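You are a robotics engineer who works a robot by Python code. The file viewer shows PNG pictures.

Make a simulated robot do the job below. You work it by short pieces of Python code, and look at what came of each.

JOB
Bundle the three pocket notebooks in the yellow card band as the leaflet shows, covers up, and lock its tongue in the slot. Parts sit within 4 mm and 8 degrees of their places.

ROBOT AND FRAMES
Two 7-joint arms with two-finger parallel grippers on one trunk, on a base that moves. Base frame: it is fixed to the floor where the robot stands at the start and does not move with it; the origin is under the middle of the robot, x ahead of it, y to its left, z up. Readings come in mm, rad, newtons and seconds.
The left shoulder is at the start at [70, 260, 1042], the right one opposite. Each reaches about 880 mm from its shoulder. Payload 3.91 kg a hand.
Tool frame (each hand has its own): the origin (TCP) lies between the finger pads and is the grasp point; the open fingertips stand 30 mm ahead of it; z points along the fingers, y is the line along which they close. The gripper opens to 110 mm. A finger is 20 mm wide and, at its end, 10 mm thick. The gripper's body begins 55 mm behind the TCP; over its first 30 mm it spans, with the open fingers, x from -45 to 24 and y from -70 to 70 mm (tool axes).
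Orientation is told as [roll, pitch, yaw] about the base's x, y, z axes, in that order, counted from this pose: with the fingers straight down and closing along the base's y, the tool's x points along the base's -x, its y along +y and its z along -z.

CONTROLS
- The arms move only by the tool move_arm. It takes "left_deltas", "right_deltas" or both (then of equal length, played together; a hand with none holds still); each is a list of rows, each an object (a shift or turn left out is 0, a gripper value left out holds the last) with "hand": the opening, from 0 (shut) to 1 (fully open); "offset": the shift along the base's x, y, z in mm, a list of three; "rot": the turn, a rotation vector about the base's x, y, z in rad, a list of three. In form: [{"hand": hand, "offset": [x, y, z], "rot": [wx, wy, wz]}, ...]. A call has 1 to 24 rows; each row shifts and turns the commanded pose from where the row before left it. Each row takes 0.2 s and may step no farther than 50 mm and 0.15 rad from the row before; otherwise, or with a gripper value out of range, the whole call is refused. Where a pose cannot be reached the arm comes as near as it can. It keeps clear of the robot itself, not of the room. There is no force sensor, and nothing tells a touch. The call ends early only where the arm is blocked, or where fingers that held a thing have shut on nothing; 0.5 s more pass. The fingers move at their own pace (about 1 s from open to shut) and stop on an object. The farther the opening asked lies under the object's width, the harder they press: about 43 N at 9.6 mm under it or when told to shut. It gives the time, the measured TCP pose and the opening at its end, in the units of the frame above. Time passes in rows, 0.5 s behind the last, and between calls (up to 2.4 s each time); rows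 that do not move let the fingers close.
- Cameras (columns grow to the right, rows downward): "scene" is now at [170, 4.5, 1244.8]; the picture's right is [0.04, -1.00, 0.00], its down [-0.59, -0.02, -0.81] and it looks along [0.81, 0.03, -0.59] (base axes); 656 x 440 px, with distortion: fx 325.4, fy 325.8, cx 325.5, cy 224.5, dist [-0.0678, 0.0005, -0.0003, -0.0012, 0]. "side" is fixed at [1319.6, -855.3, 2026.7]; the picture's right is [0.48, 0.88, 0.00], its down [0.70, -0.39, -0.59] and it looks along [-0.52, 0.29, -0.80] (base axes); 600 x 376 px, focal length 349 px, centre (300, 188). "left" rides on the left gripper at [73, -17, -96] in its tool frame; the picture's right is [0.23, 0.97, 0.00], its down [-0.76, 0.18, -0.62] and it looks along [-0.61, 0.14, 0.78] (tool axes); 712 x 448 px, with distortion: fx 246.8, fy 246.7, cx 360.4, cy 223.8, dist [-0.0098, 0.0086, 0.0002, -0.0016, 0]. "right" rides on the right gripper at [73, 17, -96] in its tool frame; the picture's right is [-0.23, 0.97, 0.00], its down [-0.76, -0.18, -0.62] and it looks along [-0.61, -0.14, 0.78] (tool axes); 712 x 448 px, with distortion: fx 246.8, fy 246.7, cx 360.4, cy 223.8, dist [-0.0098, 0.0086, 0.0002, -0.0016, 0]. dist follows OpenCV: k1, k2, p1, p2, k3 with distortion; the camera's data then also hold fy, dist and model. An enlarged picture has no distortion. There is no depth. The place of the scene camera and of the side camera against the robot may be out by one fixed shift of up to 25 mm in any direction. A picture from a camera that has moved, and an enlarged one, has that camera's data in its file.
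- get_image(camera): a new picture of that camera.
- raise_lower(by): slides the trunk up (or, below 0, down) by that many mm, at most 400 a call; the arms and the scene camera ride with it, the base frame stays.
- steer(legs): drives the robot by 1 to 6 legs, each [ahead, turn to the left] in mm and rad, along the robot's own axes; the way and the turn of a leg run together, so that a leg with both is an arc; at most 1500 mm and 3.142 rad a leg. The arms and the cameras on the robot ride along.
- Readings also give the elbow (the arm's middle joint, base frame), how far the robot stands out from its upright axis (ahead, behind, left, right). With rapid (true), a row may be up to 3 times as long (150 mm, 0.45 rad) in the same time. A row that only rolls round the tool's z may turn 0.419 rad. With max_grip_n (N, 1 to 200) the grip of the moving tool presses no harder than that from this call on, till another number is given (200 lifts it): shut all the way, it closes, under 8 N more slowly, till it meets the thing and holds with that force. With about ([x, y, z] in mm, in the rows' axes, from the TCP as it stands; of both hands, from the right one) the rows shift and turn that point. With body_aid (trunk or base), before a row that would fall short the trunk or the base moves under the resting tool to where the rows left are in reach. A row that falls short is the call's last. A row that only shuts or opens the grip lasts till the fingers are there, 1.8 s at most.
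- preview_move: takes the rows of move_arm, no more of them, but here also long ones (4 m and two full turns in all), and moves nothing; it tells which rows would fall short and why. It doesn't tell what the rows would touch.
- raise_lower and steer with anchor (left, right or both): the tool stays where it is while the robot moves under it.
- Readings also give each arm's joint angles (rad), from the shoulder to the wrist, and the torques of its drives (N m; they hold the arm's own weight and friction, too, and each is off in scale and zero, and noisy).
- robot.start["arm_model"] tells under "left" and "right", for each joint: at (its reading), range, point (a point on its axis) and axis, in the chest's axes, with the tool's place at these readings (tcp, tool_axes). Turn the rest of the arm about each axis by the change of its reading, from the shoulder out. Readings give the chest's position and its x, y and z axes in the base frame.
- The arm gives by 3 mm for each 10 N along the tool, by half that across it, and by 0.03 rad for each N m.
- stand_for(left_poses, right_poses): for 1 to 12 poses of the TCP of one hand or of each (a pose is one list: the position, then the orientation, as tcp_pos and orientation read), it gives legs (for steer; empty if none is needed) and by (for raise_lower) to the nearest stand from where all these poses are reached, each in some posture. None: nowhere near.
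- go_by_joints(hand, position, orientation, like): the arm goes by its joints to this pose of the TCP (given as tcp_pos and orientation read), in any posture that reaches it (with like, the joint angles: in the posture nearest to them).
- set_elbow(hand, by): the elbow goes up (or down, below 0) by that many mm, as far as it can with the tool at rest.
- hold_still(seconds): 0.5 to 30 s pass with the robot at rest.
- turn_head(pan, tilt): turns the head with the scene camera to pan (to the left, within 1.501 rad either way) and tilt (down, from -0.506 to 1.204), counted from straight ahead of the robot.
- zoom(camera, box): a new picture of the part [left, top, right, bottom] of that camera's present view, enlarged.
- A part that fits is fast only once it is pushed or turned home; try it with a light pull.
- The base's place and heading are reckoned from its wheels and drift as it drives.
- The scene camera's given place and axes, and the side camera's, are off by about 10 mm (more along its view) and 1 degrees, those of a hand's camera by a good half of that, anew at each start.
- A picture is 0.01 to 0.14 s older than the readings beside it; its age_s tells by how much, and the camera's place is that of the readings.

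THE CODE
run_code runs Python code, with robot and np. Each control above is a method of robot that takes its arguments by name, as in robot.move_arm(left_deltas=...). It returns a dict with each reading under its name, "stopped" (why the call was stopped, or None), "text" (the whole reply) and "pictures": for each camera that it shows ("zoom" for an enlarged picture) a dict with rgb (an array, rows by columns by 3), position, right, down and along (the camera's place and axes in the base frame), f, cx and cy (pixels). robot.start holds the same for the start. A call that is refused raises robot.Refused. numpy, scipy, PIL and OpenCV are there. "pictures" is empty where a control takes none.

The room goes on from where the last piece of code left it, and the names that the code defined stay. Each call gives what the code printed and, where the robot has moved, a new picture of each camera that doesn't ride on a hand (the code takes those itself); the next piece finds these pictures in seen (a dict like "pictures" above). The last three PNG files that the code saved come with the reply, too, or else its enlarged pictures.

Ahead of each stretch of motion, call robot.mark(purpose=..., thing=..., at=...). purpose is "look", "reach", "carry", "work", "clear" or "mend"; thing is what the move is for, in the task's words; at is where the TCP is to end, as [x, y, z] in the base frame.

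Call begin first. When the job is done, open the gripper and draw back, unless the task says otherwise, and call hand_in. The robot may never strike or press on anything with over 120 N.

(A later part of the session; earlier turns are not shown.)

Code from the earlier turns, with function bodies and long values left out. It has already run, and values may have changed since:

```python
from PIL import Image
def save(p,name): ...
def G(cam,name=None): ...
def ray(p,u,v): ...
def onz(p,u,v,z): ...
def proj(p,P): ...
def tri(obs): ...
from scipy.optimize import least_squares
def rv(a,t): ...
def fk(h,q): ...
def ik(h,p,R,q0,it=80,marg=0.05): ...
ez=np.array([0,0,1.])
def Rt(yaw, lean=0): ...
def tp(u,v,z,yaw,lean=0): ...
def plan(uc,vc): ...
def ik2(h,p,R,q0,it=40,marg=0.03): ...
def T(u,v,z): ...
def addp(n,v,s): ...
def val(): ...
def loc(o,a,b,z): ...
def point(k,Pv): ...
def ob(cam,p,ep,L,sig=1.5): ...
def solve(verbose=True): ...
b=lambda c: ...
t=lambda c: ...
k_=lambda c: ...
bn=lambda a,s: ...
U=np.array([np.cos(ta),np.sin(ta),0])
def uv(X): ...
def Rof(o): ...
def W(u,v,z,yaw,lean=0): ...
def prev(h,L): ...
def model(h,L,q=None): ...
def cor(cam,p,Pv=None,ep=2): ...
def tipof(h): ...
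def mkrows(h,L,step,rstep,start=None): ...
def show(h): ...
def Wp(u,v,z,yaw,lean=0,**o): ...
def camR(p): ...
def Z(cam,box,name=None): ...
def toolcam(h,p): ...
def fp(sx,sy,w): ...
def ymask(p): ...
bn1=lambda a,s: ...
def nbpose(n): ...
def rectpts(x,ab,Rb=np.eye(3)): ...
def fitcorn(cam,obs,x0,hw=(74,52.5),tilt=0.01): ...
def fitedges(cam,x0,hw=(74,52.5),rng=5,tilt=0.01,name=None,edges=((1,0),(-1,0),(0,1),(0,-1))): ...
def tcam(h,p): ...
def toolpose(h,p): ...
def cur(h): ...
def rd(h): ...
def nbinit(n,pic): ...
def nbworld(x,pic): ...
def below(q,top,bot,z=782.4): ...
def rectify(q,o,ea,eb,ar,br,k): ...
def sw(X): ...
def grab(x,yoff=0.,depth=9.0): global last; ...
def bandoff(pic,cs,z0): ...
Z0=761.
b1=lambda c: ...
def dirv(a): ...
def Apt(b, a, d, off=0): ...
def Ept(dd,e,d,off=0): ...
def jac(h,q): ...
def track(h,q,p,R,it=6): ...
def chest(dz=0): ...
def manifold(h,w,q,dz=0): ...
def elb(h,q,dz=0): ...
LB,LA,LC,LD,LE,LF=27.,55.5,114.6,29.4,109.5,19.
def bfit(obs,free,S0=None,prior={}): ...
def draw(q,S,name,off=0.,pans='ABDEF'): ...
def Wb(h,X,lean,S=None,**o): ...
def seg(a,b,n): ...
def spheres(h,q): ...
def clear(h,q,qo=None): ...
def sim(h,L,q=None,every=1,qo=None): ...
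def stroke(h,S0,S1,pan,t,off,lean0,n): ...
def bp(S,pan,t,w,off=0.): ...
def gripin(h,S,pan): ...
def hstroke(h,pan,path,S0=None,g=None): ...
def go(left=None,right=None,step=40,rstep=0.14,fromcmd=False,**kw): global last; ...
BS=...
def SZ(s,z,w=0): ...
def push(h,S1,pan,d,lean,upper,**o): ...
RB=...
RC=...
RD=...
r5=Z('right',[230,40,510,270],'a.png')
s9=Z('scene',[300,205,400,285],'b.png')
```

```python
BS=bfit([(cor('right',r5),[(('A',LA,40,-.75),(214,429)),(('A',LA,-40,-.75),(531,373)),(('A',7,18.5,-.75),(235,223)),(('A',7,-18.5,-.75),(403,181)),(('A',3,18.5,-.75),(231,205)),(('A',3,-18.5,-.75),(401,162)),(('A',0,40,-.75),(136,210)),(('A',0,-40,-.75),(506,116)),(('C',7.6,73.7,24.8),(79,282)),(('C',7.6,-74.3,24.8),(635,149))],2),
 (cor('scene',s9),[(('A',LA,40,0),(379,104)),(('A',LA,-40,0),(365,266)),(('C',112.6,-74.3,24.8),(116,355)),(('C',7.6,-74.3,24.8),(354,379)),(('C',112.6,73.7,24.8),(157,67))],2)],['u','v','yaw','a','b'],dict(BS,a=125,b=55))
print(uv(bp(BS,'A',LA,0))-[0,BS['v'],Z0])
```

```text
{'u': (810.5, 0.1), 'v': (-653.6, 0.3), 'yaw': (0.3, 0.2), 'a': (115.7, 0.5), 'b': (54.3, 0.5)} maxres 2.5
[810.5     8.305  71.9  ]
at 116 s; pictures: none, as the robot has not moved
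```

```python
BS.update(v=-654.5,u=810.3)
XE=bp(BS,'E',52,0);XE[2]=760.3
LA1=[Wb('left',SZ(73,42),56,n=1),Wb('left',SZ(95,55),45,n=2,g=96),Wb('left',SZ(170,45),10,n=5),Wb('left',XE+ez*12,0,n=2),Wb('left',XE+ez*4,0,n=1)]
q=sim('left',LA1,every=2)
LS,S3=hstroke('left','E',[(dict(d=60,e=30),8)],BS,(52,0,-.6,0));q=sim('left',LS,q)
LU=[Wb('left',SZ(225,55),-8,n=3),Wb('left',SZ(275,52),15,n=3),Wb('left',SZ(280,30),33,n=3,g=50),Wb('left',SZ(270,12),45,n=2),Wb('left',SZ(252,10.5),45,n=2)]
q=sim('left',LU,q)
LW=[push('left',dict(d=d_,e=e_),'E',t_,45,up,n=n) for d_,e_,t_,up,n in [(38,48,99,1,4),(58,78,98,1,3),(78,106,98,1,3),(91,128,98,1,3),(80,135,78,0,1),(60,146,78,0,2),(35,158,78,0,3)]]
q=sim('left',LW,q)
prev('left',LA1+LS);prev('left',LA1[2:]+LS[1::2]+LU+LW)
```

```text
0 e 0 mg 0.79 [ 0.81  0.38 -1.62  0.99 -0.39  0.47  0.55] [ 649. -247. 1139.] {'leaf': 54, 'jar': 461, 'table': 30, 'arm': 135}
2 e 0 mg 0.55 [ 1.08  0.36 -1.79  1.29 -0.91 -0.22  0.89] [ 706. -257. 1213.] {'leaf': 124, 'jar': 463, 'table': 125, 'arm': 137}
4 e 0 mg 0.51 [ 1.05  0.25 -1.87  1.09 -0.96 -0.26  0.88] [ 706. -297. 1196.] {'leaf': 109, 'jar': 462, 'table': 85, 'arm': 139}
0 e 0 mg 0.45 [ 1.06  0.2  -1.89  1.06 -1.02 -0.28  0.92] [ 709. -314. 1198.] {'leaf': 109, 'jar': 454, 'table': 88, 'arm': 130}
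1 e 0 mg 0.38 [ 1.07  0.16 -1.9   1.04 -1.09 -0.31  0.96] [ 712. -331. 1201.] {'leaf': 112, 'jar': 445, 'table': 95, 'arm': 121}
2 e 0 mg 0.31 [ 1.08  0.11 -1.91  1.01 -1.16 -0.32  1.  ] [ 715. -350. 1204.] {'leaf': 115, 'jar': 436, 'table': 101, 'arm': 112}
3 e 0 mg 0.24 [ 1.09  0.05 -1.92  0.96 -1.22 -0.33  1.03] [ 715. -371. 1205.] {'leaf': 117, 'jar': 424, 'table': 106, 'arm': 102}
4 e 0 mg 0.18 [ 1.09 -0.01 -1.94  0.89 -1.28 -0.33  1.05] [ 713. -394. 1206.] {'leaf': 118, 'jar': 408, 'table': 110, 'arm': 91}
5 e 0 mg 0.13 [ 1.09 -0.08 -1.97  0.8  -1.34 -0.32  1.06] [ 709. -420. 1206.] {'leaf': 116, 'jar': 392, 'table': 113, 'arm': 78}
6 e 0 mg 0.09 [ 1.08 -0.15 -2.    0.69 -1.38 -0.31  1.04] [ 701. -448. 1205.] {'leaf': 112, 'jar': 376, 'table': 116, 'arm': 65}
7 e 0 mg 0.05 [ 1.06 -0.25 -2.05  0.52 -1.41 -0.29  0.99] [ 686. -482. 1201.] {'leaf': 104, 'jar': 359, 'table': 117, 'arm': 51}
0 e 0 mg 0.28 [ 1.14  0.28 -1.85  1.24 -1.18 -0.34  1.03] [ 720. -288. 1226.] {'leaf': 124, 'jar': 479, 'table': 136, 'arm': 152}
1 e 0 mg 0.64 [ 1.06  0.63 -1.76  1.36 -0.83 -0.1   0.69] [ 671. -163. 1227.] {'leaf': 121, 'jar': 580, 'table': 130, 'arm': 253}
2 e 0 mg 0.85 [ 0.94  0.68 -1.71  1.16 -0.62  0.28  0.48] [ 641. -146. 1200.] {'leaf': 143, 'jar': 622, 'table': 79, 'arm': 296}
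3 e 0 mg 0.87 [ 0.85  0.61 -1.69  0.91 -0.51  0.6   0.38] [ 634. -169. 1170.] {'leaf': 130, 'jar': 635, 'table': 30, 'arm': 312}
4 e 0 mg 0.89 [ 0.84  0.59 -1.68  0.92 -0.51  0.56  0.4 ] [ 635. -176. 1166.] {'leaf': 121, 'jar': 617, 'table': 28, 'arm': 294}
0 e 0 mg 0.88 [ 0.92  0.7  -1.6   1.3  -0.58  0.34  0.54] [ 637. -141. 1200.] {'leaf': 129, 'jar': 584, 'table': 102, 'arm': 258}
1 e 0 mg 0.86 [ 0.95  0.66 -1.57  1.42 -0.61  0.21  0.64] [ 649. -154. 1204.] {'leaf': 118, 'jar': 538, 'table': 132, 'arm': 213}
2 e 0 mg 0.86 [ 0.95  0.55 -1.56  1.41 -0.61  0.13  0.7 ] [ 664. -188. 1193.] {'leaf': 118, 'jar': 483, 'table': 134, 'arm': 159}
3 e 0 mg 0.85 [ 0.93  0.45 -1.57  1.33 -0.59  0.11  0.7 ] [ 672. -224. 1178.] {'leaf': 102, 'jar': 441, 'table': 118, 'arm': 116}
4 e 0 mg 0.84 [ 0.92  0.43 -1.58  1.3  -0.58  0.12  0.69] [ 671. -230. 1174.] {'leaf': 97, 'jar': 436, 'table': 109, 'arm': 112}
5 e 0 mg 0.82 [ 0.9   0.41 -1.59  1.25 -0.56  0.14  0.66] [ 669. -237. 1167.] {'leaf': 89, 'jar': 432, 'table': 95, 'arm': 107}
6 e 0 mg 0.78 [ 0.88  0.38 -1.6   1.16 -0.53  0.18  0.62] [ 666. -249. 1157.] {'leaf': 76, 'jar': 430, 'table': 72, 'arm': 103}
every row is in reach
every row is in reach
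at 116 s; pictures: scene, side
```

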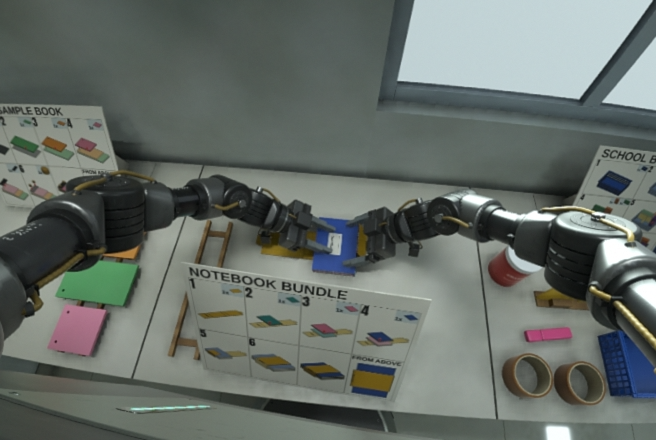

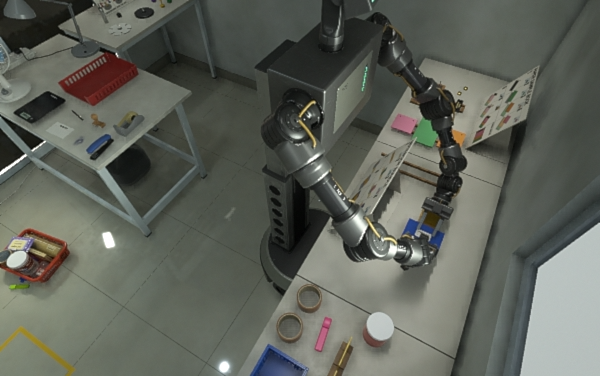

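```python
XE=bp(BS,'E',58,0);XE[2]=760.3
LA1=[Wb('left',SZ(73,42),56,n=1),Wb('left',SZ(95,55),45,n=2,g=96),Wb('left',SZ(175,45),10,n=5),Wb('left',XE+ez*16,0,n=2),Wb('left',XE+ez*8,0,n=1)]
robot.mark(purpose='reach',thing='tongue flap of the yellow card band',at=(XE+30*ez).tolist())
go(left=LA1,right=[Wb('right',SZ(35,28.9),-45,n=1)],fromcmd=True)
l21=G('left','a.png');l22=Z('left',[150,110,550,330],'b.png')
```

```text
left tip [ 810.5 -452.4  769.1] zaxis [-0.002  0.004 -1.   ] yaxis [ 1.     0.005 -0.002] w 96.1 elbow [ 709. -293. 1205.] q [ 1.07  0.26 -1.91  1.11 -0.95 -0.24  0.9 ] tq [29.72, 0.55, 5.02, 0.91, -0.02, -0.12, -0.05] chest 1392.4
   aim [ 809.4 -452.5  768.3]
right tip [ 810.  -618.1  792. ] zaxis [-0.006  0.714 -0.7  ] yaxis [-1.    -0.007  0.   ] w 99.4 elbow [ 658. -936. 1157.] q [ 0.91  0.22 -1.76  0.94 -0.46  0.33  0.63] tq [16.3, -1.47, 3.97, 0.51, 0.24, -0.37, 0.18] chest 1392.4
   aim [ 810.1 -619.5  789.9]
at 119 s; pictures: scene, side, a.png, b.png
```

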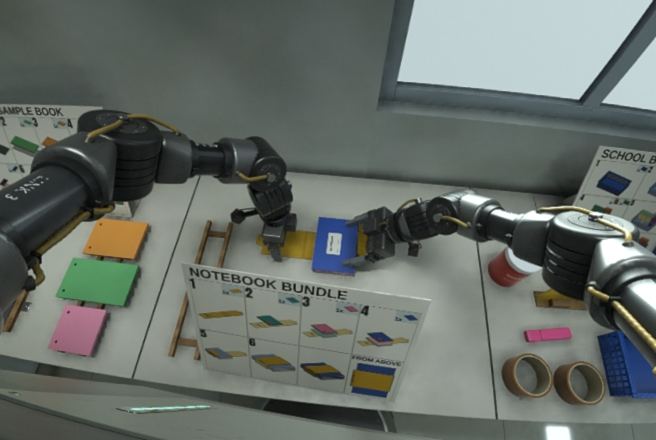

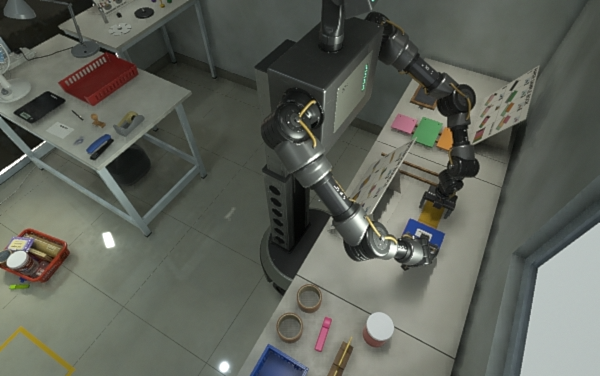

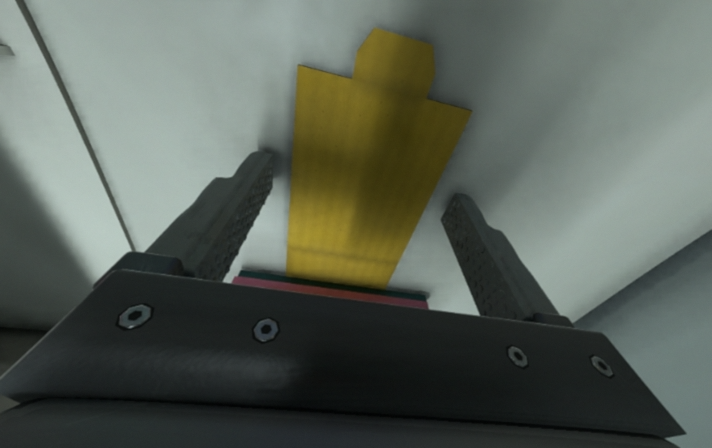

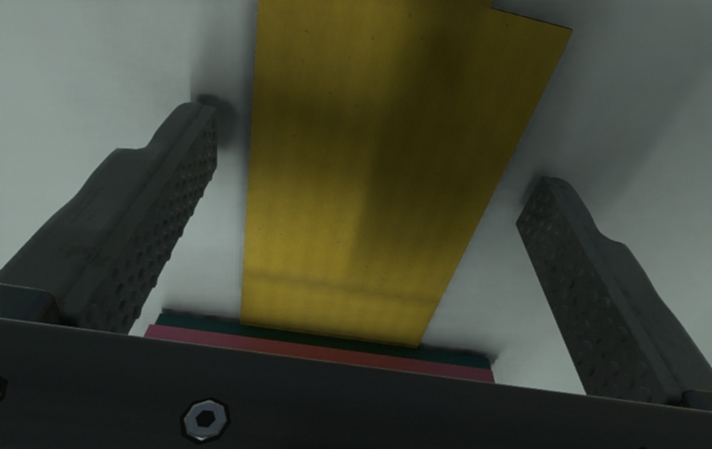

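```python
SL=bfit([(cor('left',l21),[(('E',LE,-40,.75),(298,66)),(('E',LE,40,.75),(471,112))],.7),(cor('left',l22),[(('E',0,-40,.75),(244,272)),(('E',0,40,.75),(439,302))],2)],['u','v','yaw'])
assert abs(SL['v']-BS['v'])<3 and abs(SL['yaw'])<1.2
XE=bp(SL,'E',58,0);XE[2]=760.3
go(left=[Wb('left',XE+ez*3,0,SL,n=1),Wb('left',XE-ez*.9,0,SL,n=2)])
last=robot.move_arm(left_deltas=[dict(hand=70/110)],max_grip_n=16);show('left')
assert last['left_gripper_width']>77
LS,S3=hstroke('left','E',[(dict(d=8,e=2),1),(dict(d=60,e=27),7)],SL,(58,0,-.7,0))
robot.mark(purpose='work',thing='fold the tongue flap',at=LS[-1][0].tolist())
go(left=LS,fromcmd=True);show('right')
l21=G('left','a.png');s9=Z('scene',[250,195,400,295]);draw(cor('scene',s9),S3,'b.png',.75,'ABDEF')
```

```text
{'u': (810.5, 0.9), 'v': (-657.1, 0.2), 'yaw': (0.1, 0.2)} maxres 1.4
left tip [ 810.3 -457.9  761.3] zaxis [-0.     0.004 -1.   ] yaxis [ 1.     0.004 -0.   ] w 96.1 elbow [ 710. -305. 1197.] q [ 1.05  0.24 -1.91  1.07 -0.93 -0.23  0.88] tq [25.8, 0.24, 4.06, 1.34, -0.02, 0.2, -0.06] chest 1392.6
   aim [ 810.1 -455.1  759.4]
left tip [ 810.4 -457.2  761.1] zaxis [-0.001 -0.001 -1.   ] yaxis [ 1.    -0.003 -0.001] w 78.8 elbow [ 706. -300. 1198.] q [ 1.05  0.24 -1.91  1.08 -0.93 -0.23  0.88] tq [31.17, 1.39, 5.7, 0.86, 0.06, -0.28, 0.19] chest 1392.3
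left tip [ 811.1 -478.   813.5] zaxis [-0.003  0.458 -0.889] yaxis [ 1.     0.    -0.003] w 78.8 elbow [ 701. -454. 1208.] q [ 1.09 -0.18 -2.02  0.67 -1.4  -0.3   1.05] tq [31.57, -3.53, 3.92, -0.03, -0.56, -0.08, 0.1] chest 1390.9
   aim [ 810.1 -475.8  812.2]
right tip [ 810.7 -619.4  793.6] zaxis [-0.005  0.717 -0.697] yaxis [-1.    -0.007 -0.   ] w 99.4 elbow [ 661. -939. 1159.] q [ 0.91  0.22 -1.76  0.94 -0.46  0.34  0.63] tq [17.49, -1.52, 5.64, 1.22, 0.64, 0.2, 0.17] chest 1390.9
at 123 s; pictures: scene, side, a.png, b.png
```

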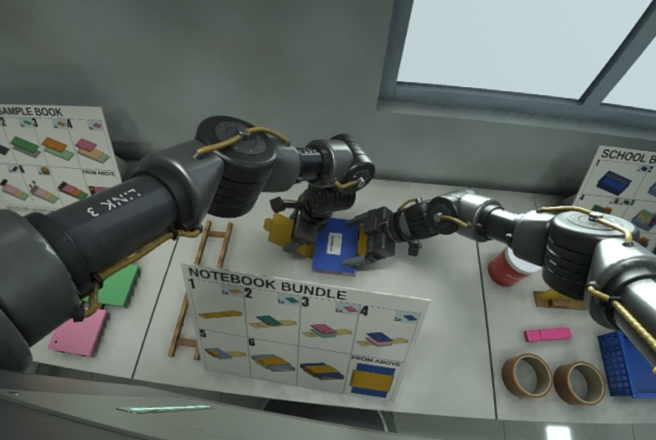

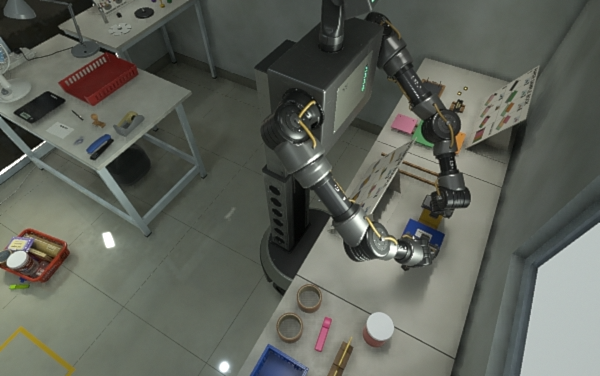

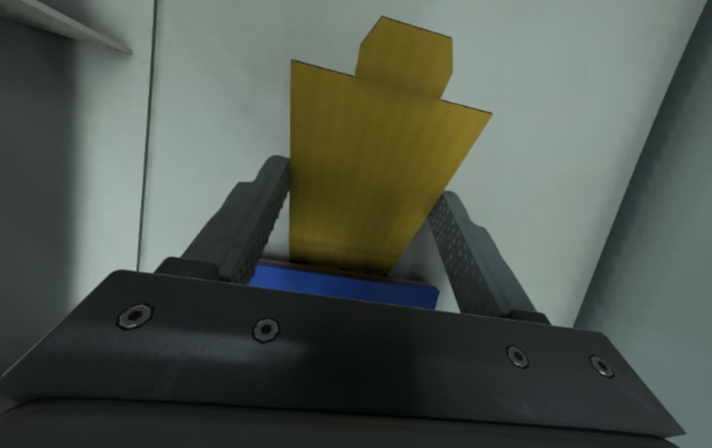

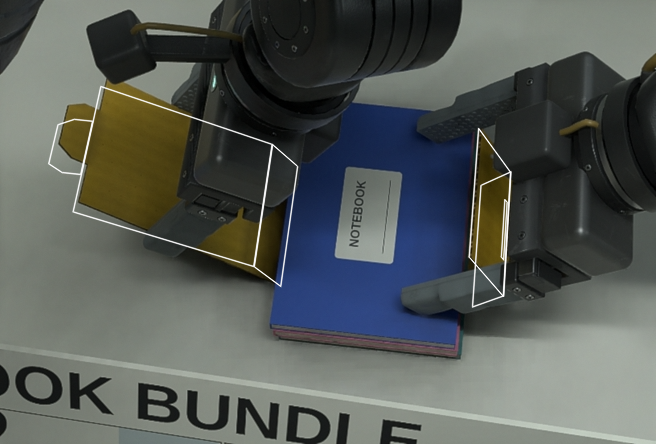

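```python
s10=Z('scene',[295,210,385,285],'a.png');r6=Z('right',[230,40,510,270],'b.png');l22=Z('left',[240,215,460,320],'c.png')
```

```text
at 123 s; pictures: a.png, b.png, c.png
```

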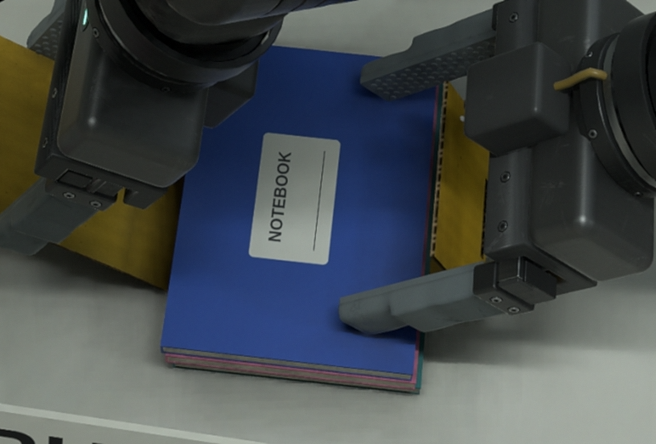

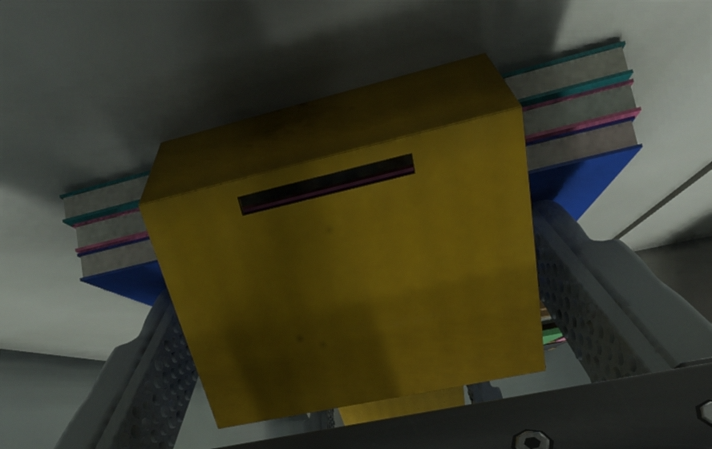

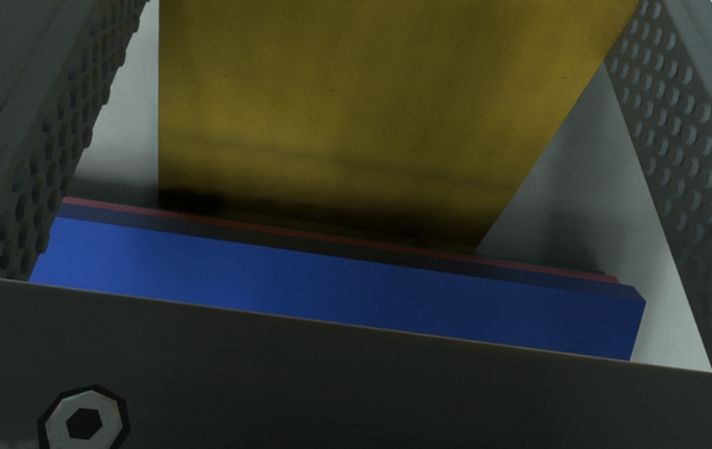

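```python
def Aobs(q,cs,sg=2):
    K=[('A',LA,40,-.75),('A',LA,-40,-.75),('A',7,18.5,-.75),('A',7,-18.5,-.75),('A',3,18.5,-.75),('A',3,-18.5,-.75),('A',0,40,-.75),('A',0,-40,-.75),('B',0,40,-.75),('B',0,-40,-.75)]
    return (q,[(k,c) for k,c in zip(K,cs) if c],sg)
def edgefit(q,S,c1,c2,z,s0=7.6):
    f=lambda x:(proj(q,[bp(S,'C',x[0]+x[2],x[1]+74,z+x[3]),bp(S,'C',x[0]-x[2],x[1]-74,z+x[3])])-[c1,c2]).ravel()
    s=least_squares(lambda x:np.r_[f(x),x[3]/.5],[s0,0,0,0]);return s.x.round(1)
Sa=bfit([Aobs(cor('right',r5),[(214,429),(531,373),(235,223),(403,181),(231,205),(401,162),(136,210),(506,116),(159,151),(473,64)])],['u','v','yaw','a','b'])
print([edgefit(cor('right',r5),Sa,*c) for c in [((79,282),(635,149),24.8),((75,256),(629,115),16.8),((62,227),(618,80),8.8)]])
Sb=bfit([Aobs(cor('right',r6),[(219,428),(545,370),(242,216),(415,173),(238,197),(412,153),(139,203),(522,106),(162,143),(487,54)])],['u','v','yaw','a','b'])
print([edgefit(cor('right',r6),Sb,*c) for c in [((80,280),(641,146),24.8),((75,252),(640,110),16.8),((63,222),(632,72),8.8)]])
Sc=bfit([(cor('left',l21),[(('E',LE,-40,.75),(291,61.5)),(('E',LE,40,.75),(492,115))],.7),(cor('left',l22),[(('E',0,-40,.75),(159,143)),(('E',0,40,.75),(520,190))],3),(cor('scene',s9),[(('E',LE,-40,.75),(79,204))],2)],['u','v','yaw','d','e','t'],dict(S3,v=Sb['v']-2.5,t=-1),prior=dict(v=1))
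draw(cor('scene',s10),Sc,'a.png',.75,'DE')
Image.fromarray(s10['rgb']).crop((0,200,230,390)).resize((920,760),Image.BICUBIC).save('b.png')
```

```text
{'u': (810.5, 0.1), 'v': (-654.4, 0.4), 'yaw': (-0.0, 0.4), 'a': (117.3, 0.7), 'b': (55.5, 0.6)} maxres 1.4
[array([ 9.7,  0. ,  0.1, -0.4]), array([ 8.8,  0.3,  0.9, -0.2]), array([ 6.7,  1.5,  0.7, -0.3])]
{'u': (808.7, 0.1), 'v': (-656.6, 0.4), 'yaw': (-0.2, 0.4), 'a': (116.8, 0.7), 'b': (55.7, 0.6)} maxres 1.2
[array([11.2,  1.4,  0.3, -0.3]), array([9.4, 0.8, 0.6, 0. ]), array([ 7. ,  1.7,  0.6, -0.1])]
{'u': (811.3, 0.7), 'v': (-659.1, 1.0), 'yaw': (-0.0, 0.2), 'd': (40.8, 1.3), 'e': (37.5, 0.4), 't': (6.4, 4.7)} maxres 1.9
at 123 s; pictures: a.png, b.png
```

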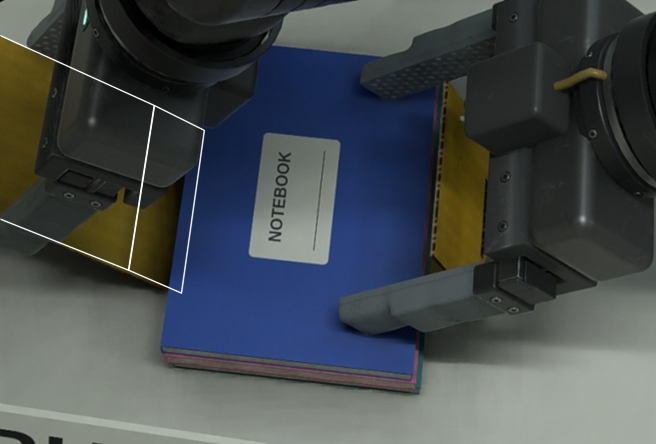

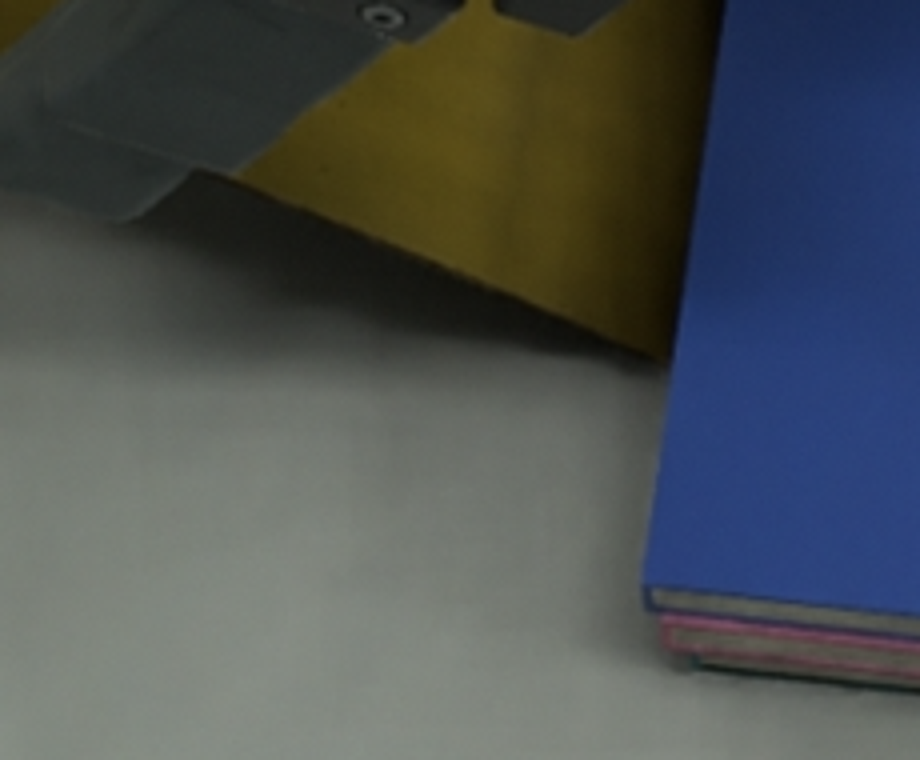

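```python
Sc['t']=0;g=gripin('left',Sc,'E');print(np.round(g,1))
p,R=cur('left');pv=p+30*R[:,2]+5*R[:,0];hc=bp(Sc,'D',0,g[1]);rel=pv-hc;rel*=1+1/np.linalg.norm(rel)
LS=[]
for f in (.2,.4,.6,.8,1):
    ln=-27.2+6*f;X=hc+rv(U,np.radians(19*f))@rel;LS.append(Wb('left',X-5*Wb('left',X,ln,Sc)[1][:,0],ln,Sc,n=1))
sim('left',LS,every=2);prev('left',LS)
robot.mark(purpose='work',thing='fold the tongue flap',at=LS[-1][0].tolist())
go(left=LS)
l21=G('left','a.png');s9=Z('scene',[250,195,400,295]);draw(cor('scene',s9),dict(Sc,d=60,e=56.5,f=56.5),'b.png',.75,'DEF')
```

```text
[ 55.4  -0.3  -0.5 -27.3]
0 e 0 mg 0.06 [ 1.11 -0.15 -1.99  0.74 -1.4  -0.31  1.08] [ 708. -446. 1214.] {'leaf': 123, 'jar': 375, 'table': 128, 'arm': 64}
2 e 0 mg 0.06 [ 1.13 -0.11 -1.96  0.83 -1.41 -0.31  1.11] [ 715. -435. 1222.] {'leaf': 129, 'jar': 379, 'table': 139, 'arm': 61}
4 e 0 mg 0.06 [ 1.15 -0.09 -1.93  0.9  -1.41 -0.31  1.14] [ 720. -426. 1228.] {'leaf': 130, 'jar': 383, 'table': 148, 'arm': 59}
every row is in reach
left tip [ 813.5 -499.6  834.2] zaxis [ 0.003  0.361 -0.933] yaxis [ 1.    -0.004  0.002] w 78.8 elbow [ 723. -433. 1240.] q [ 1.2  -0.11 -2.07  0.94 -1.33 -0.19  1.2 ] tq [33.81, -2.19, 3.81, -0.78, -0.71, -0.32, 0.1] chest 1389.3
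   aim [ 811.1 -499.4  834.9]
at 125 s; pictures: scene, side, a.png, b.png
```

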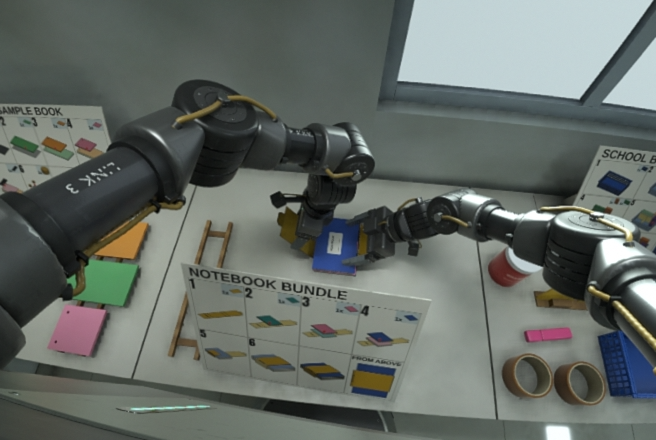

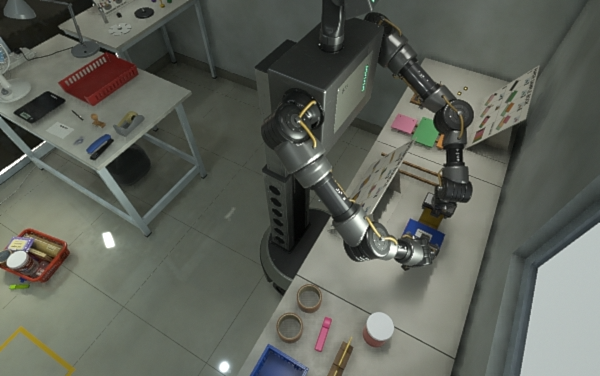

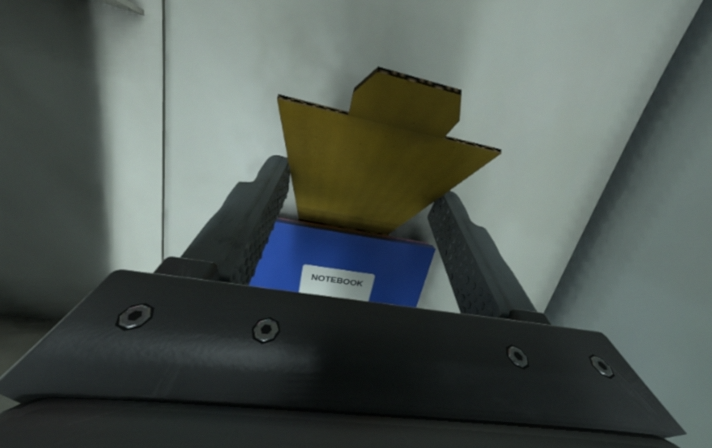

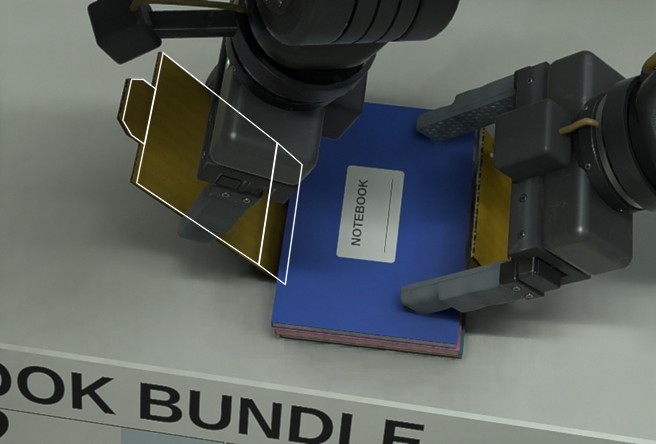

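```python
last=robot.move_arm(left_deltas=[dict(hand=96/110)])
l21=G('left','a.png');s9=Z('scene',[250,195,400,295],'b.png');r6=Z('right',[230,40,510,270],'c.png')
```

```text
at 125 s; pictures: scene, side, a.png, b.png, c.png
```

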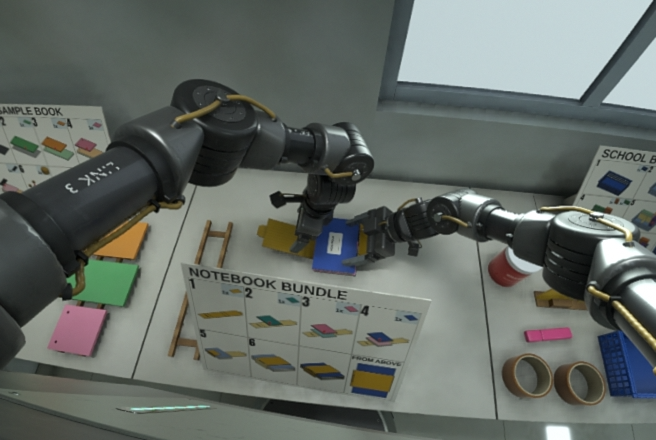

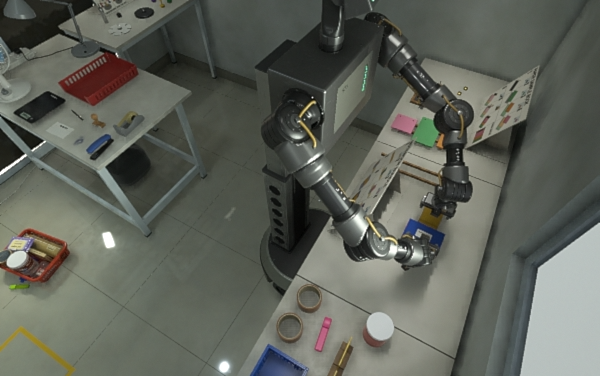

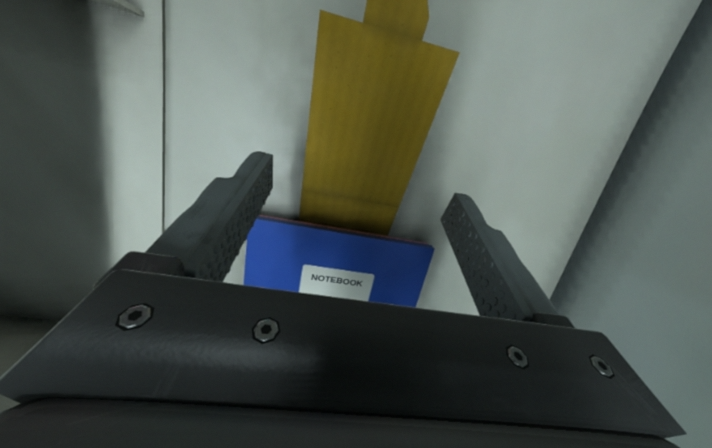

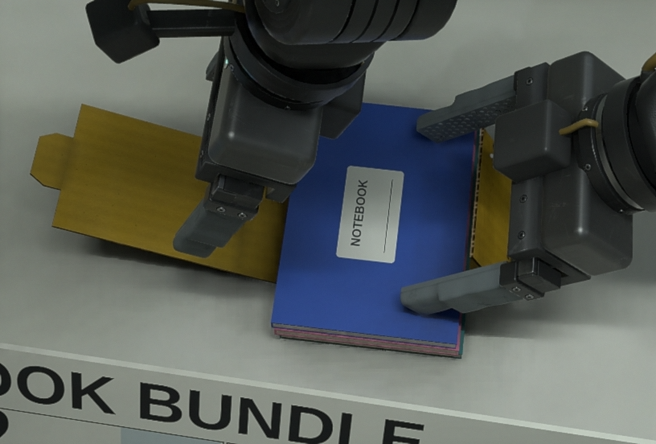

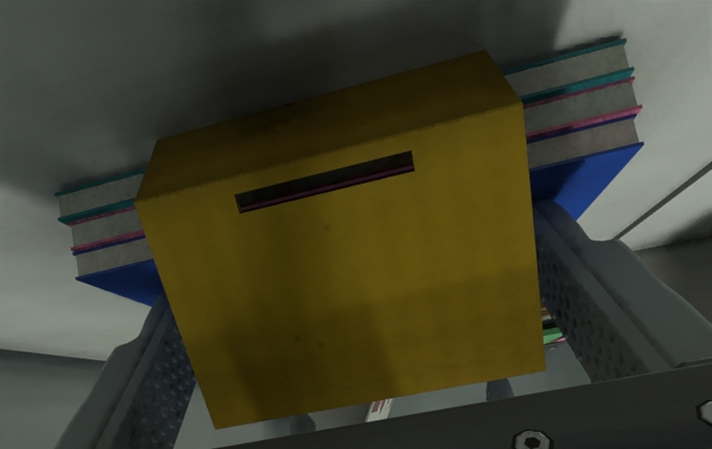

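```python
Sb=bfit([Aobs(cor('right',r6),[(216,429),(545,370),(240,214),(414,170),(235,195),(412,150),(135,201),(523,103),(158,140),(486,50)])],['u','v','yaw','a','b'])
print([edgefit(cor('right',r6),Sb,*c) for c in [((76,279),(644,143),24.8),((71,250),(642,107),16.8),((58,219),(634,68),8.8)]])
SL=bfit([(cor('left',l21),[(('E',LE,-40,.75),(319,10)),(('E',LE,40,.75),(459,53))],.7),(cor('left',l21),[(('E',0,-40,.75),(303,191)),(('E',0,40,.75),(399,208))],1.2),(cor('scene',s9),[(('E',LE,-40,.75),(52,226)),(('E',LE,40,.75),(81,104))],2)],['u','v','yaw','d','e'],dict(Sc,d=20,e=15),prior=dict(v=1))
print(uv(bp(SL,'E',LE,0)),edgefit(cor('left',l21),SL,(434,247),(256,218),24.8,113))
print('blue in scene',[uv(onz(cor('scene',s9),*c,785.8)) for c in [(272,323),(459,344)]])
```

```text
{'u': (809.4, 0.1), 'v': (-656.7, 0.4), 'yaw': (-0.6, 0.4), 'a': (115.7, 0.7), 'b': (57.0, 0.6)} maxres 1.1
[array([10.6,  1.1,  0.5,  0.5]), array([9.1, 0.5, 0.5, 0.6]), array([6.5, 1.4, 0.5, 0.4])]
{'u': (808.9, 1.0), 'v': (-660.2, 0.2), 'yaw': (-0.4, 0.2), 'd': (20.2, 2.5), 'e': (19.5, 0.9)} maxres 1.1
[ 810.9 -414.8  807.7] [117.5   3.2   0.4  -0.9]
blue in scene [array([ 737.3, -542.9,  785.8]), array([ 737.1, -648.5,  785.8])]
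at 125 s; pictures: none, as the robot has not moved
```

```python
BS=dict(SL,u=809.3,v=-659.,yaw=-.5,a=116,b=56,f=20,t=0)
LU=[Wb('left',SZ(205,56),8,n=4),Wb('left',SZ(246,30),37,n=4),Wb('left',SZ(250,22),45,n=2),Wb('left',SZ(247,23),45,n=3,g=50),Wb('left',SZ(244,26),45,n=1)]
LW=[push('left',dict(d=d_,e=e_),'E',t_,45,up,n=n) for d_,e_,t_,up,n in [(27,30,99,1,2),(38,48,99,1,2),(48,63,98,1,1),(58,78,98,1,2),(68,92,98,1,1),(77,106,98,1,2),(86,124,98,1,2),(80,135,78,0,2),(60,146,78,0,2),(45,154,78,0,2),(33,157,78,0,2)]]
sim('left',LU+LW,every=3)
robot.mark(purpose='reach',thing='underside of the tongue flap',at=LU[-1][0].tolist())
go(left=LU,max_grip_n=30)
l21=G('left','a.png');s9=Z('scene',[230,195,380,295],'b.png')
```

```text
0 e 0 mg 0.6 [ 1.18  0.4  -1.94  1.37 -0.87 -0.17  0.96] [ 718. -242. 1241.] {'leaf': 125, 'jar': 491, 'table': 137, 'arm': 164}
3 e 0 mg 0.73 [ 0.92  0.61 -1.84  1.02 -0.38  0.55  0.54] [ 648. -169. 1184.] {'leaf': 126, 'jar': 609, 'table': 41, 'arm': 284}
6 e 0 mg 0.77 [ 1.01  0.68 -1.79  1.31 -0.44  0.38  0.63] [ 654. -145. 1217.] {'leaf': 131, 'jar': 580, 'table': 102, 'arm': 253}
9 e 0 mg 0.82 [ 1.05  0.6  -1.75  1.44 -0.48  0.2   0.76] [ 675. -173. 1219.] {'leaf': 119, 'jar': 507, 'table': 136, 'arm': 183}
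12 e 0 mg 0.82 [ 1.    0.42 -1.75  1.32 -0.45  0.15  0.78] [ 688. -234. 1192.] {'leaf': 107, 'jar': 431, 'table': 109, 'arm': 107}
15 e 0 mg 0.77 [ 0.95  0.37 -1.77  1.18 -0.41  0.22  0.73] [ 681. -252. 1172.] {'leaf': 87, 'jar': 427, 'table': 72, 'arm': 100}
left tip [ 812.5 -416.1  787.3] zaxis [-0.011 -0.71  -0.704] yaxis [ 1.    -0.012 -0.003] w 53.7 elbow [ 649. -171. 1182.] q [ 0.91  0.6  -1.82  1.01 -0.4   0.56  0.52] tq [26.29, 5.76, 5.15, 1.04, 0.73, 0.49, 0.09] chest 1391.8
   aim [ 811.4 -415.   787. ]
at 129 s; pictures: scene, side, a.png, b.png
```

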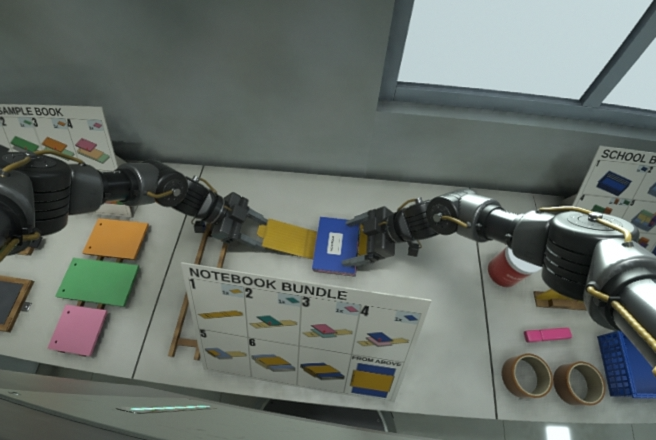

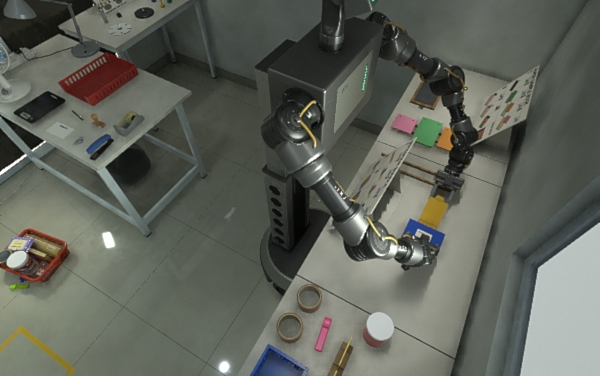

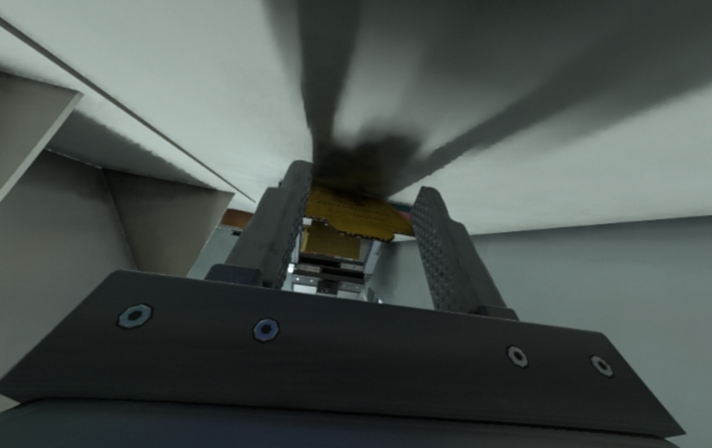

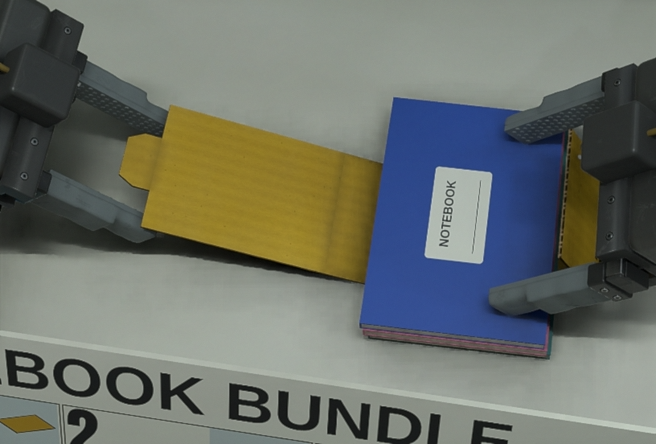

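```python
robot.mark(purpose='work',thing='fold the tongue flap',at=LW[-1][0].tolist())
go(left=LW[:8])
l21=G('left','a.png');s9=Z('scene',[270,190,390,285]);draw(cor('scene',s9),dict(BS,d=80,e=135,f=135),'b.png',-.75,'DEF')
```

```text
left tip [ 808.  -600.6  853.8] zaxis [-0.008 -0.707 -0.708] yaxis [ 1.    -0.008 -0.002] w 50.2 elbow [ 689. -235. 1194.] q [ 0.99  0.42 -1.74  1.31 -0.46  0.16  0.77] tq [27.52, 1.73, 6.77, 3.77, 1.0, 0.33, 0.07] chest 1392.1
   aim [ 809.8 -600.9  852.6]
at 132 s; pictures: scene, side, a.png, b.png
```

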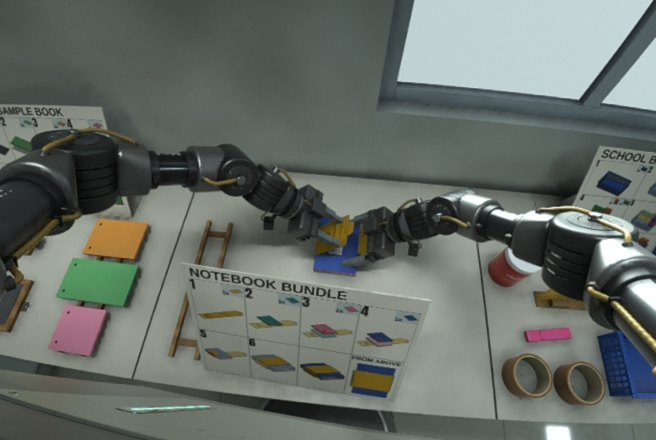

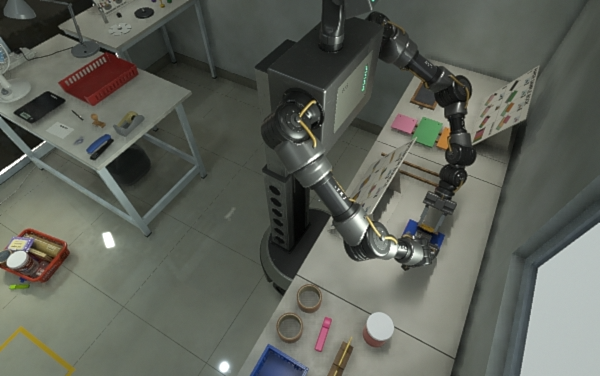

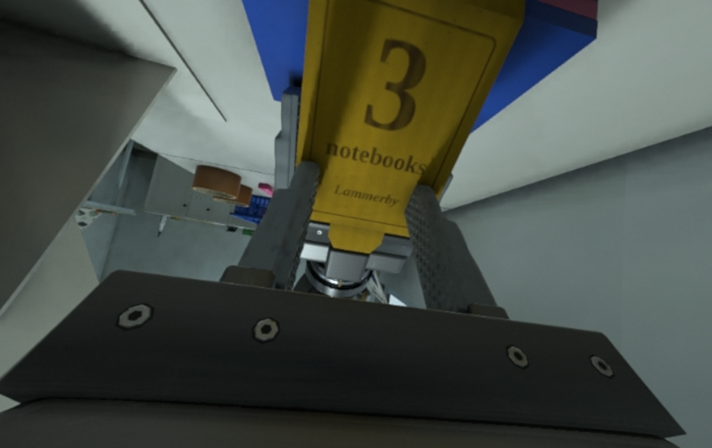

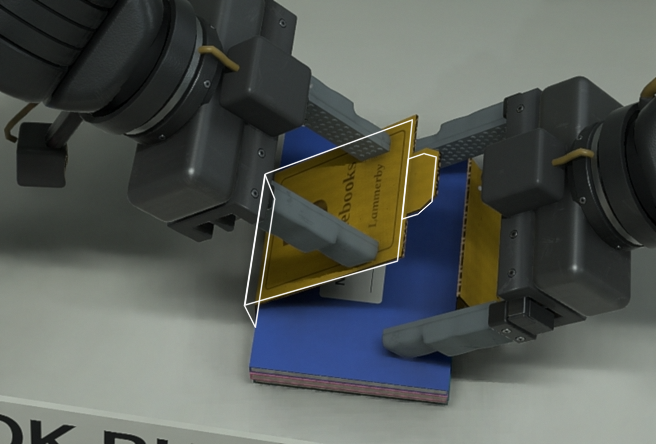

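```python
S=bfit([(cor('scene',s9),[(('E',LE,40,-.75),(417,115)),(('E',LE,-40,-.75),(403,256))],2),(cor('left',l21),[(('F',LF,-13,-.75),(334,248)),(('F',LF,13,-.75),(371,252)),(('F',0,-17,-.75),(330,224)),(('F',0,17,-.75),(384,233))],1)],['d','e','f','u'],dict(BS,d=85,e=135,f=135))
g=gripin('left',S,'E');print(np.round(g,1));tc=g[0]-9.8
LW2=[push('left',dict(d=d_,e=e_),'E',tc,45,0,n=n) for d_,e_,n in [(75,142,2),(60,148,2),(45,154,2),(32,156,2)]]
robot.mark(purpose='work',thing='crease the tongue flap',at=LW2[-1][0].tolist())
go(left=LW2)
l21=G('left','a.png');s9=Z('scene',[270,190,390,285]);draw(cor('scene',s9),dict(BS,d=32,e=156,f=156),'b.png',-.75,'DEF');r6=Z('right',[230,40,510,270],'c.png')
```

```text
{'d': (95.7, 1.7), 'e': (131.1, 0.4), 'f': (135.8, 2.6), 'u': (809.8, 0.3)} maxres 1.8
[82.9 -2.3 -1.6 45. ]
left tip [ 811.5 -593.   814.4] zaxis [-0.008 -0.708 -0.706] yaxis [ 1.    -0.01  -0.001] w 50.2 elbow [ 677. -253. 1169.] q [ 0.94  0.37 -1.75  1.15 -0.43  0.24  0.7 ] tq [25.41, 2.99, 5.23, 1.53, 0.48, 0.2, 0.04] chest 1392.2
   aim [ 809.9 -592.9  813.9]
at 134 s; pictures: scene, side, a.png, b.png, c.png
```

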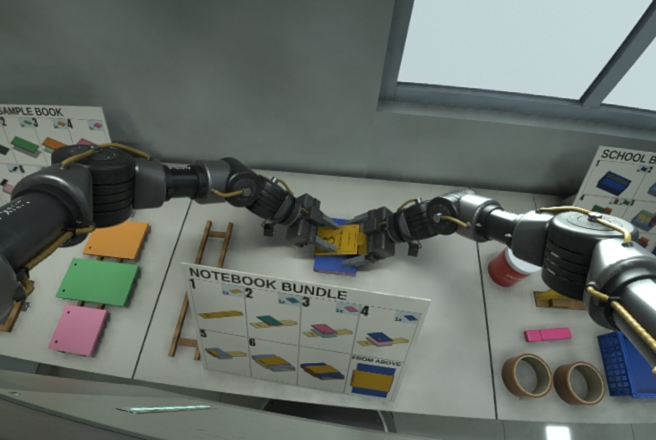

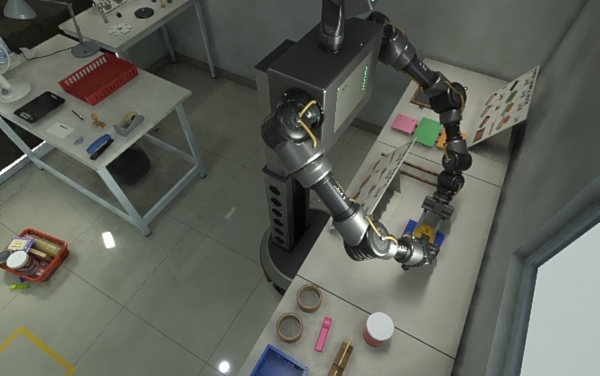

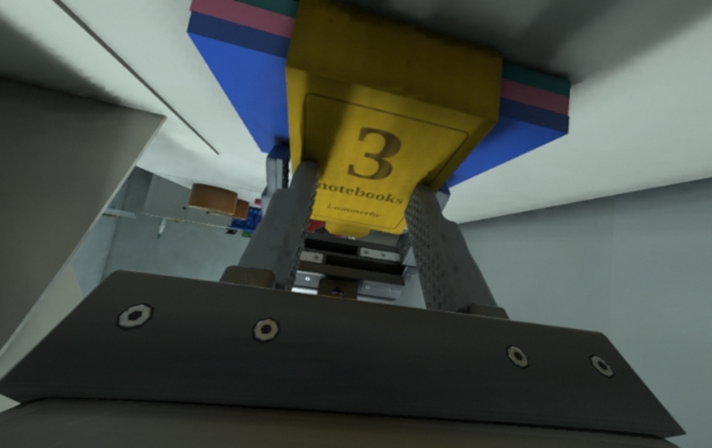

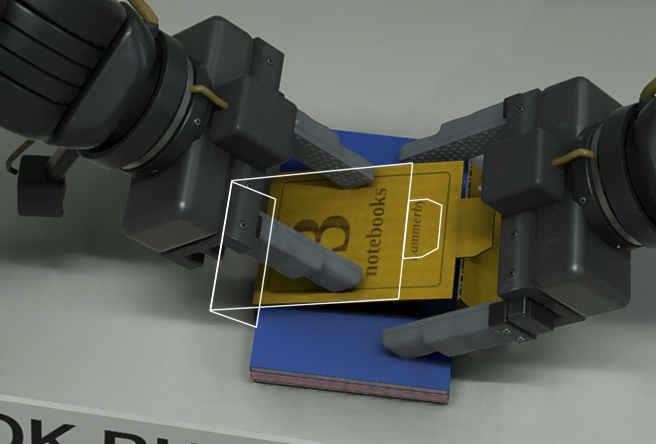

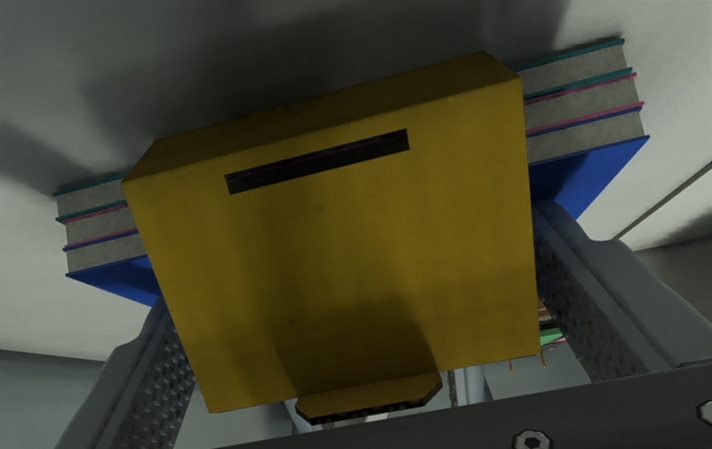

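```python
Sb=bfit([Aobs(cor('right',r6),[(210,413),(540,355),(230,195),(409,149),(224,175),(408,128),(121,182),(521,78),(156,140),(484,51)])],['u','v','yaw','a','b'])
print([edgefit(cor('right',r6),Sb,*c) for c in [((66,274),(650,136),24.8),((62,247),(644,102),16.8),((56,218),(632,69),8.8)]])
S=bfit([(cor('scene',s9),[(('E',LE,40,-.75),(464,161)),(('E',LE,-40,-.75),(453,299))],2),(cor('left',l21),[(('E',0,-40,-.75),(286,66)),(('E',0,40,-.75),(498,121))],1.5)],['d','e','u','v'],dict(BS,d=90,e=160,f=160))
g=gripin('left',S,'E');print(np.round(g,1));tc=g[0]-9
LW3=[push('left',dict(d=d_,e=e_),'E',tc-k,45,0,n=n) for d_,e_,k,n in [(72,163,1,2),(52,162,2,2),(40,159,3,1),(30,155,4,2)]]
go(left=LW3)
l21=G('left','a.png');s9=Z('scene',[270,190,390,285]);draw(cor('scene',s9),dict(BS,d=30,e=155,f=155),'b.png',-.75,'DEF')
```

```text
{'u': (809.5, 0.1), 'v': (-656.7, 0.4), 'yaw': (-0.7, 0.4), 'a': (118.5, 0.7), 'b': (47.5, 0.6)} maxres 1.2
[array([ 7.4,  0.3, -0.2,  0.2]), array([6.7, 0.4, 0.3, 0.6]), array([6.6, 1.1, 0.3, 0.2])]
{'d': (102.8, 5.5), 'e': (160.9, 1.0), 'u': (811.1, 0.4), 'v': (-651.8, 2.3)} maxres 0.4
[54.6 -0.1 -7.2 45.1]
left tip [ 810.  -562.5  799.6] zaxis [-0.007 -0.705 -0.709] yaxis [ 1.    -0.009 -0.001] w 50.2 elbow [ 671. -238. 1168.] q [ 0.92  0.41 -1.76  1.12 -0.42  0.29  0.66] tq [26.56, 2.69, 5.49, 1.73, 0.65, 0.52, 0.04] chest 1392.1
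   aim [ 810.1 -563.2  800.9]
at 136 s; pictures: scene, side, a.png, b.png
```

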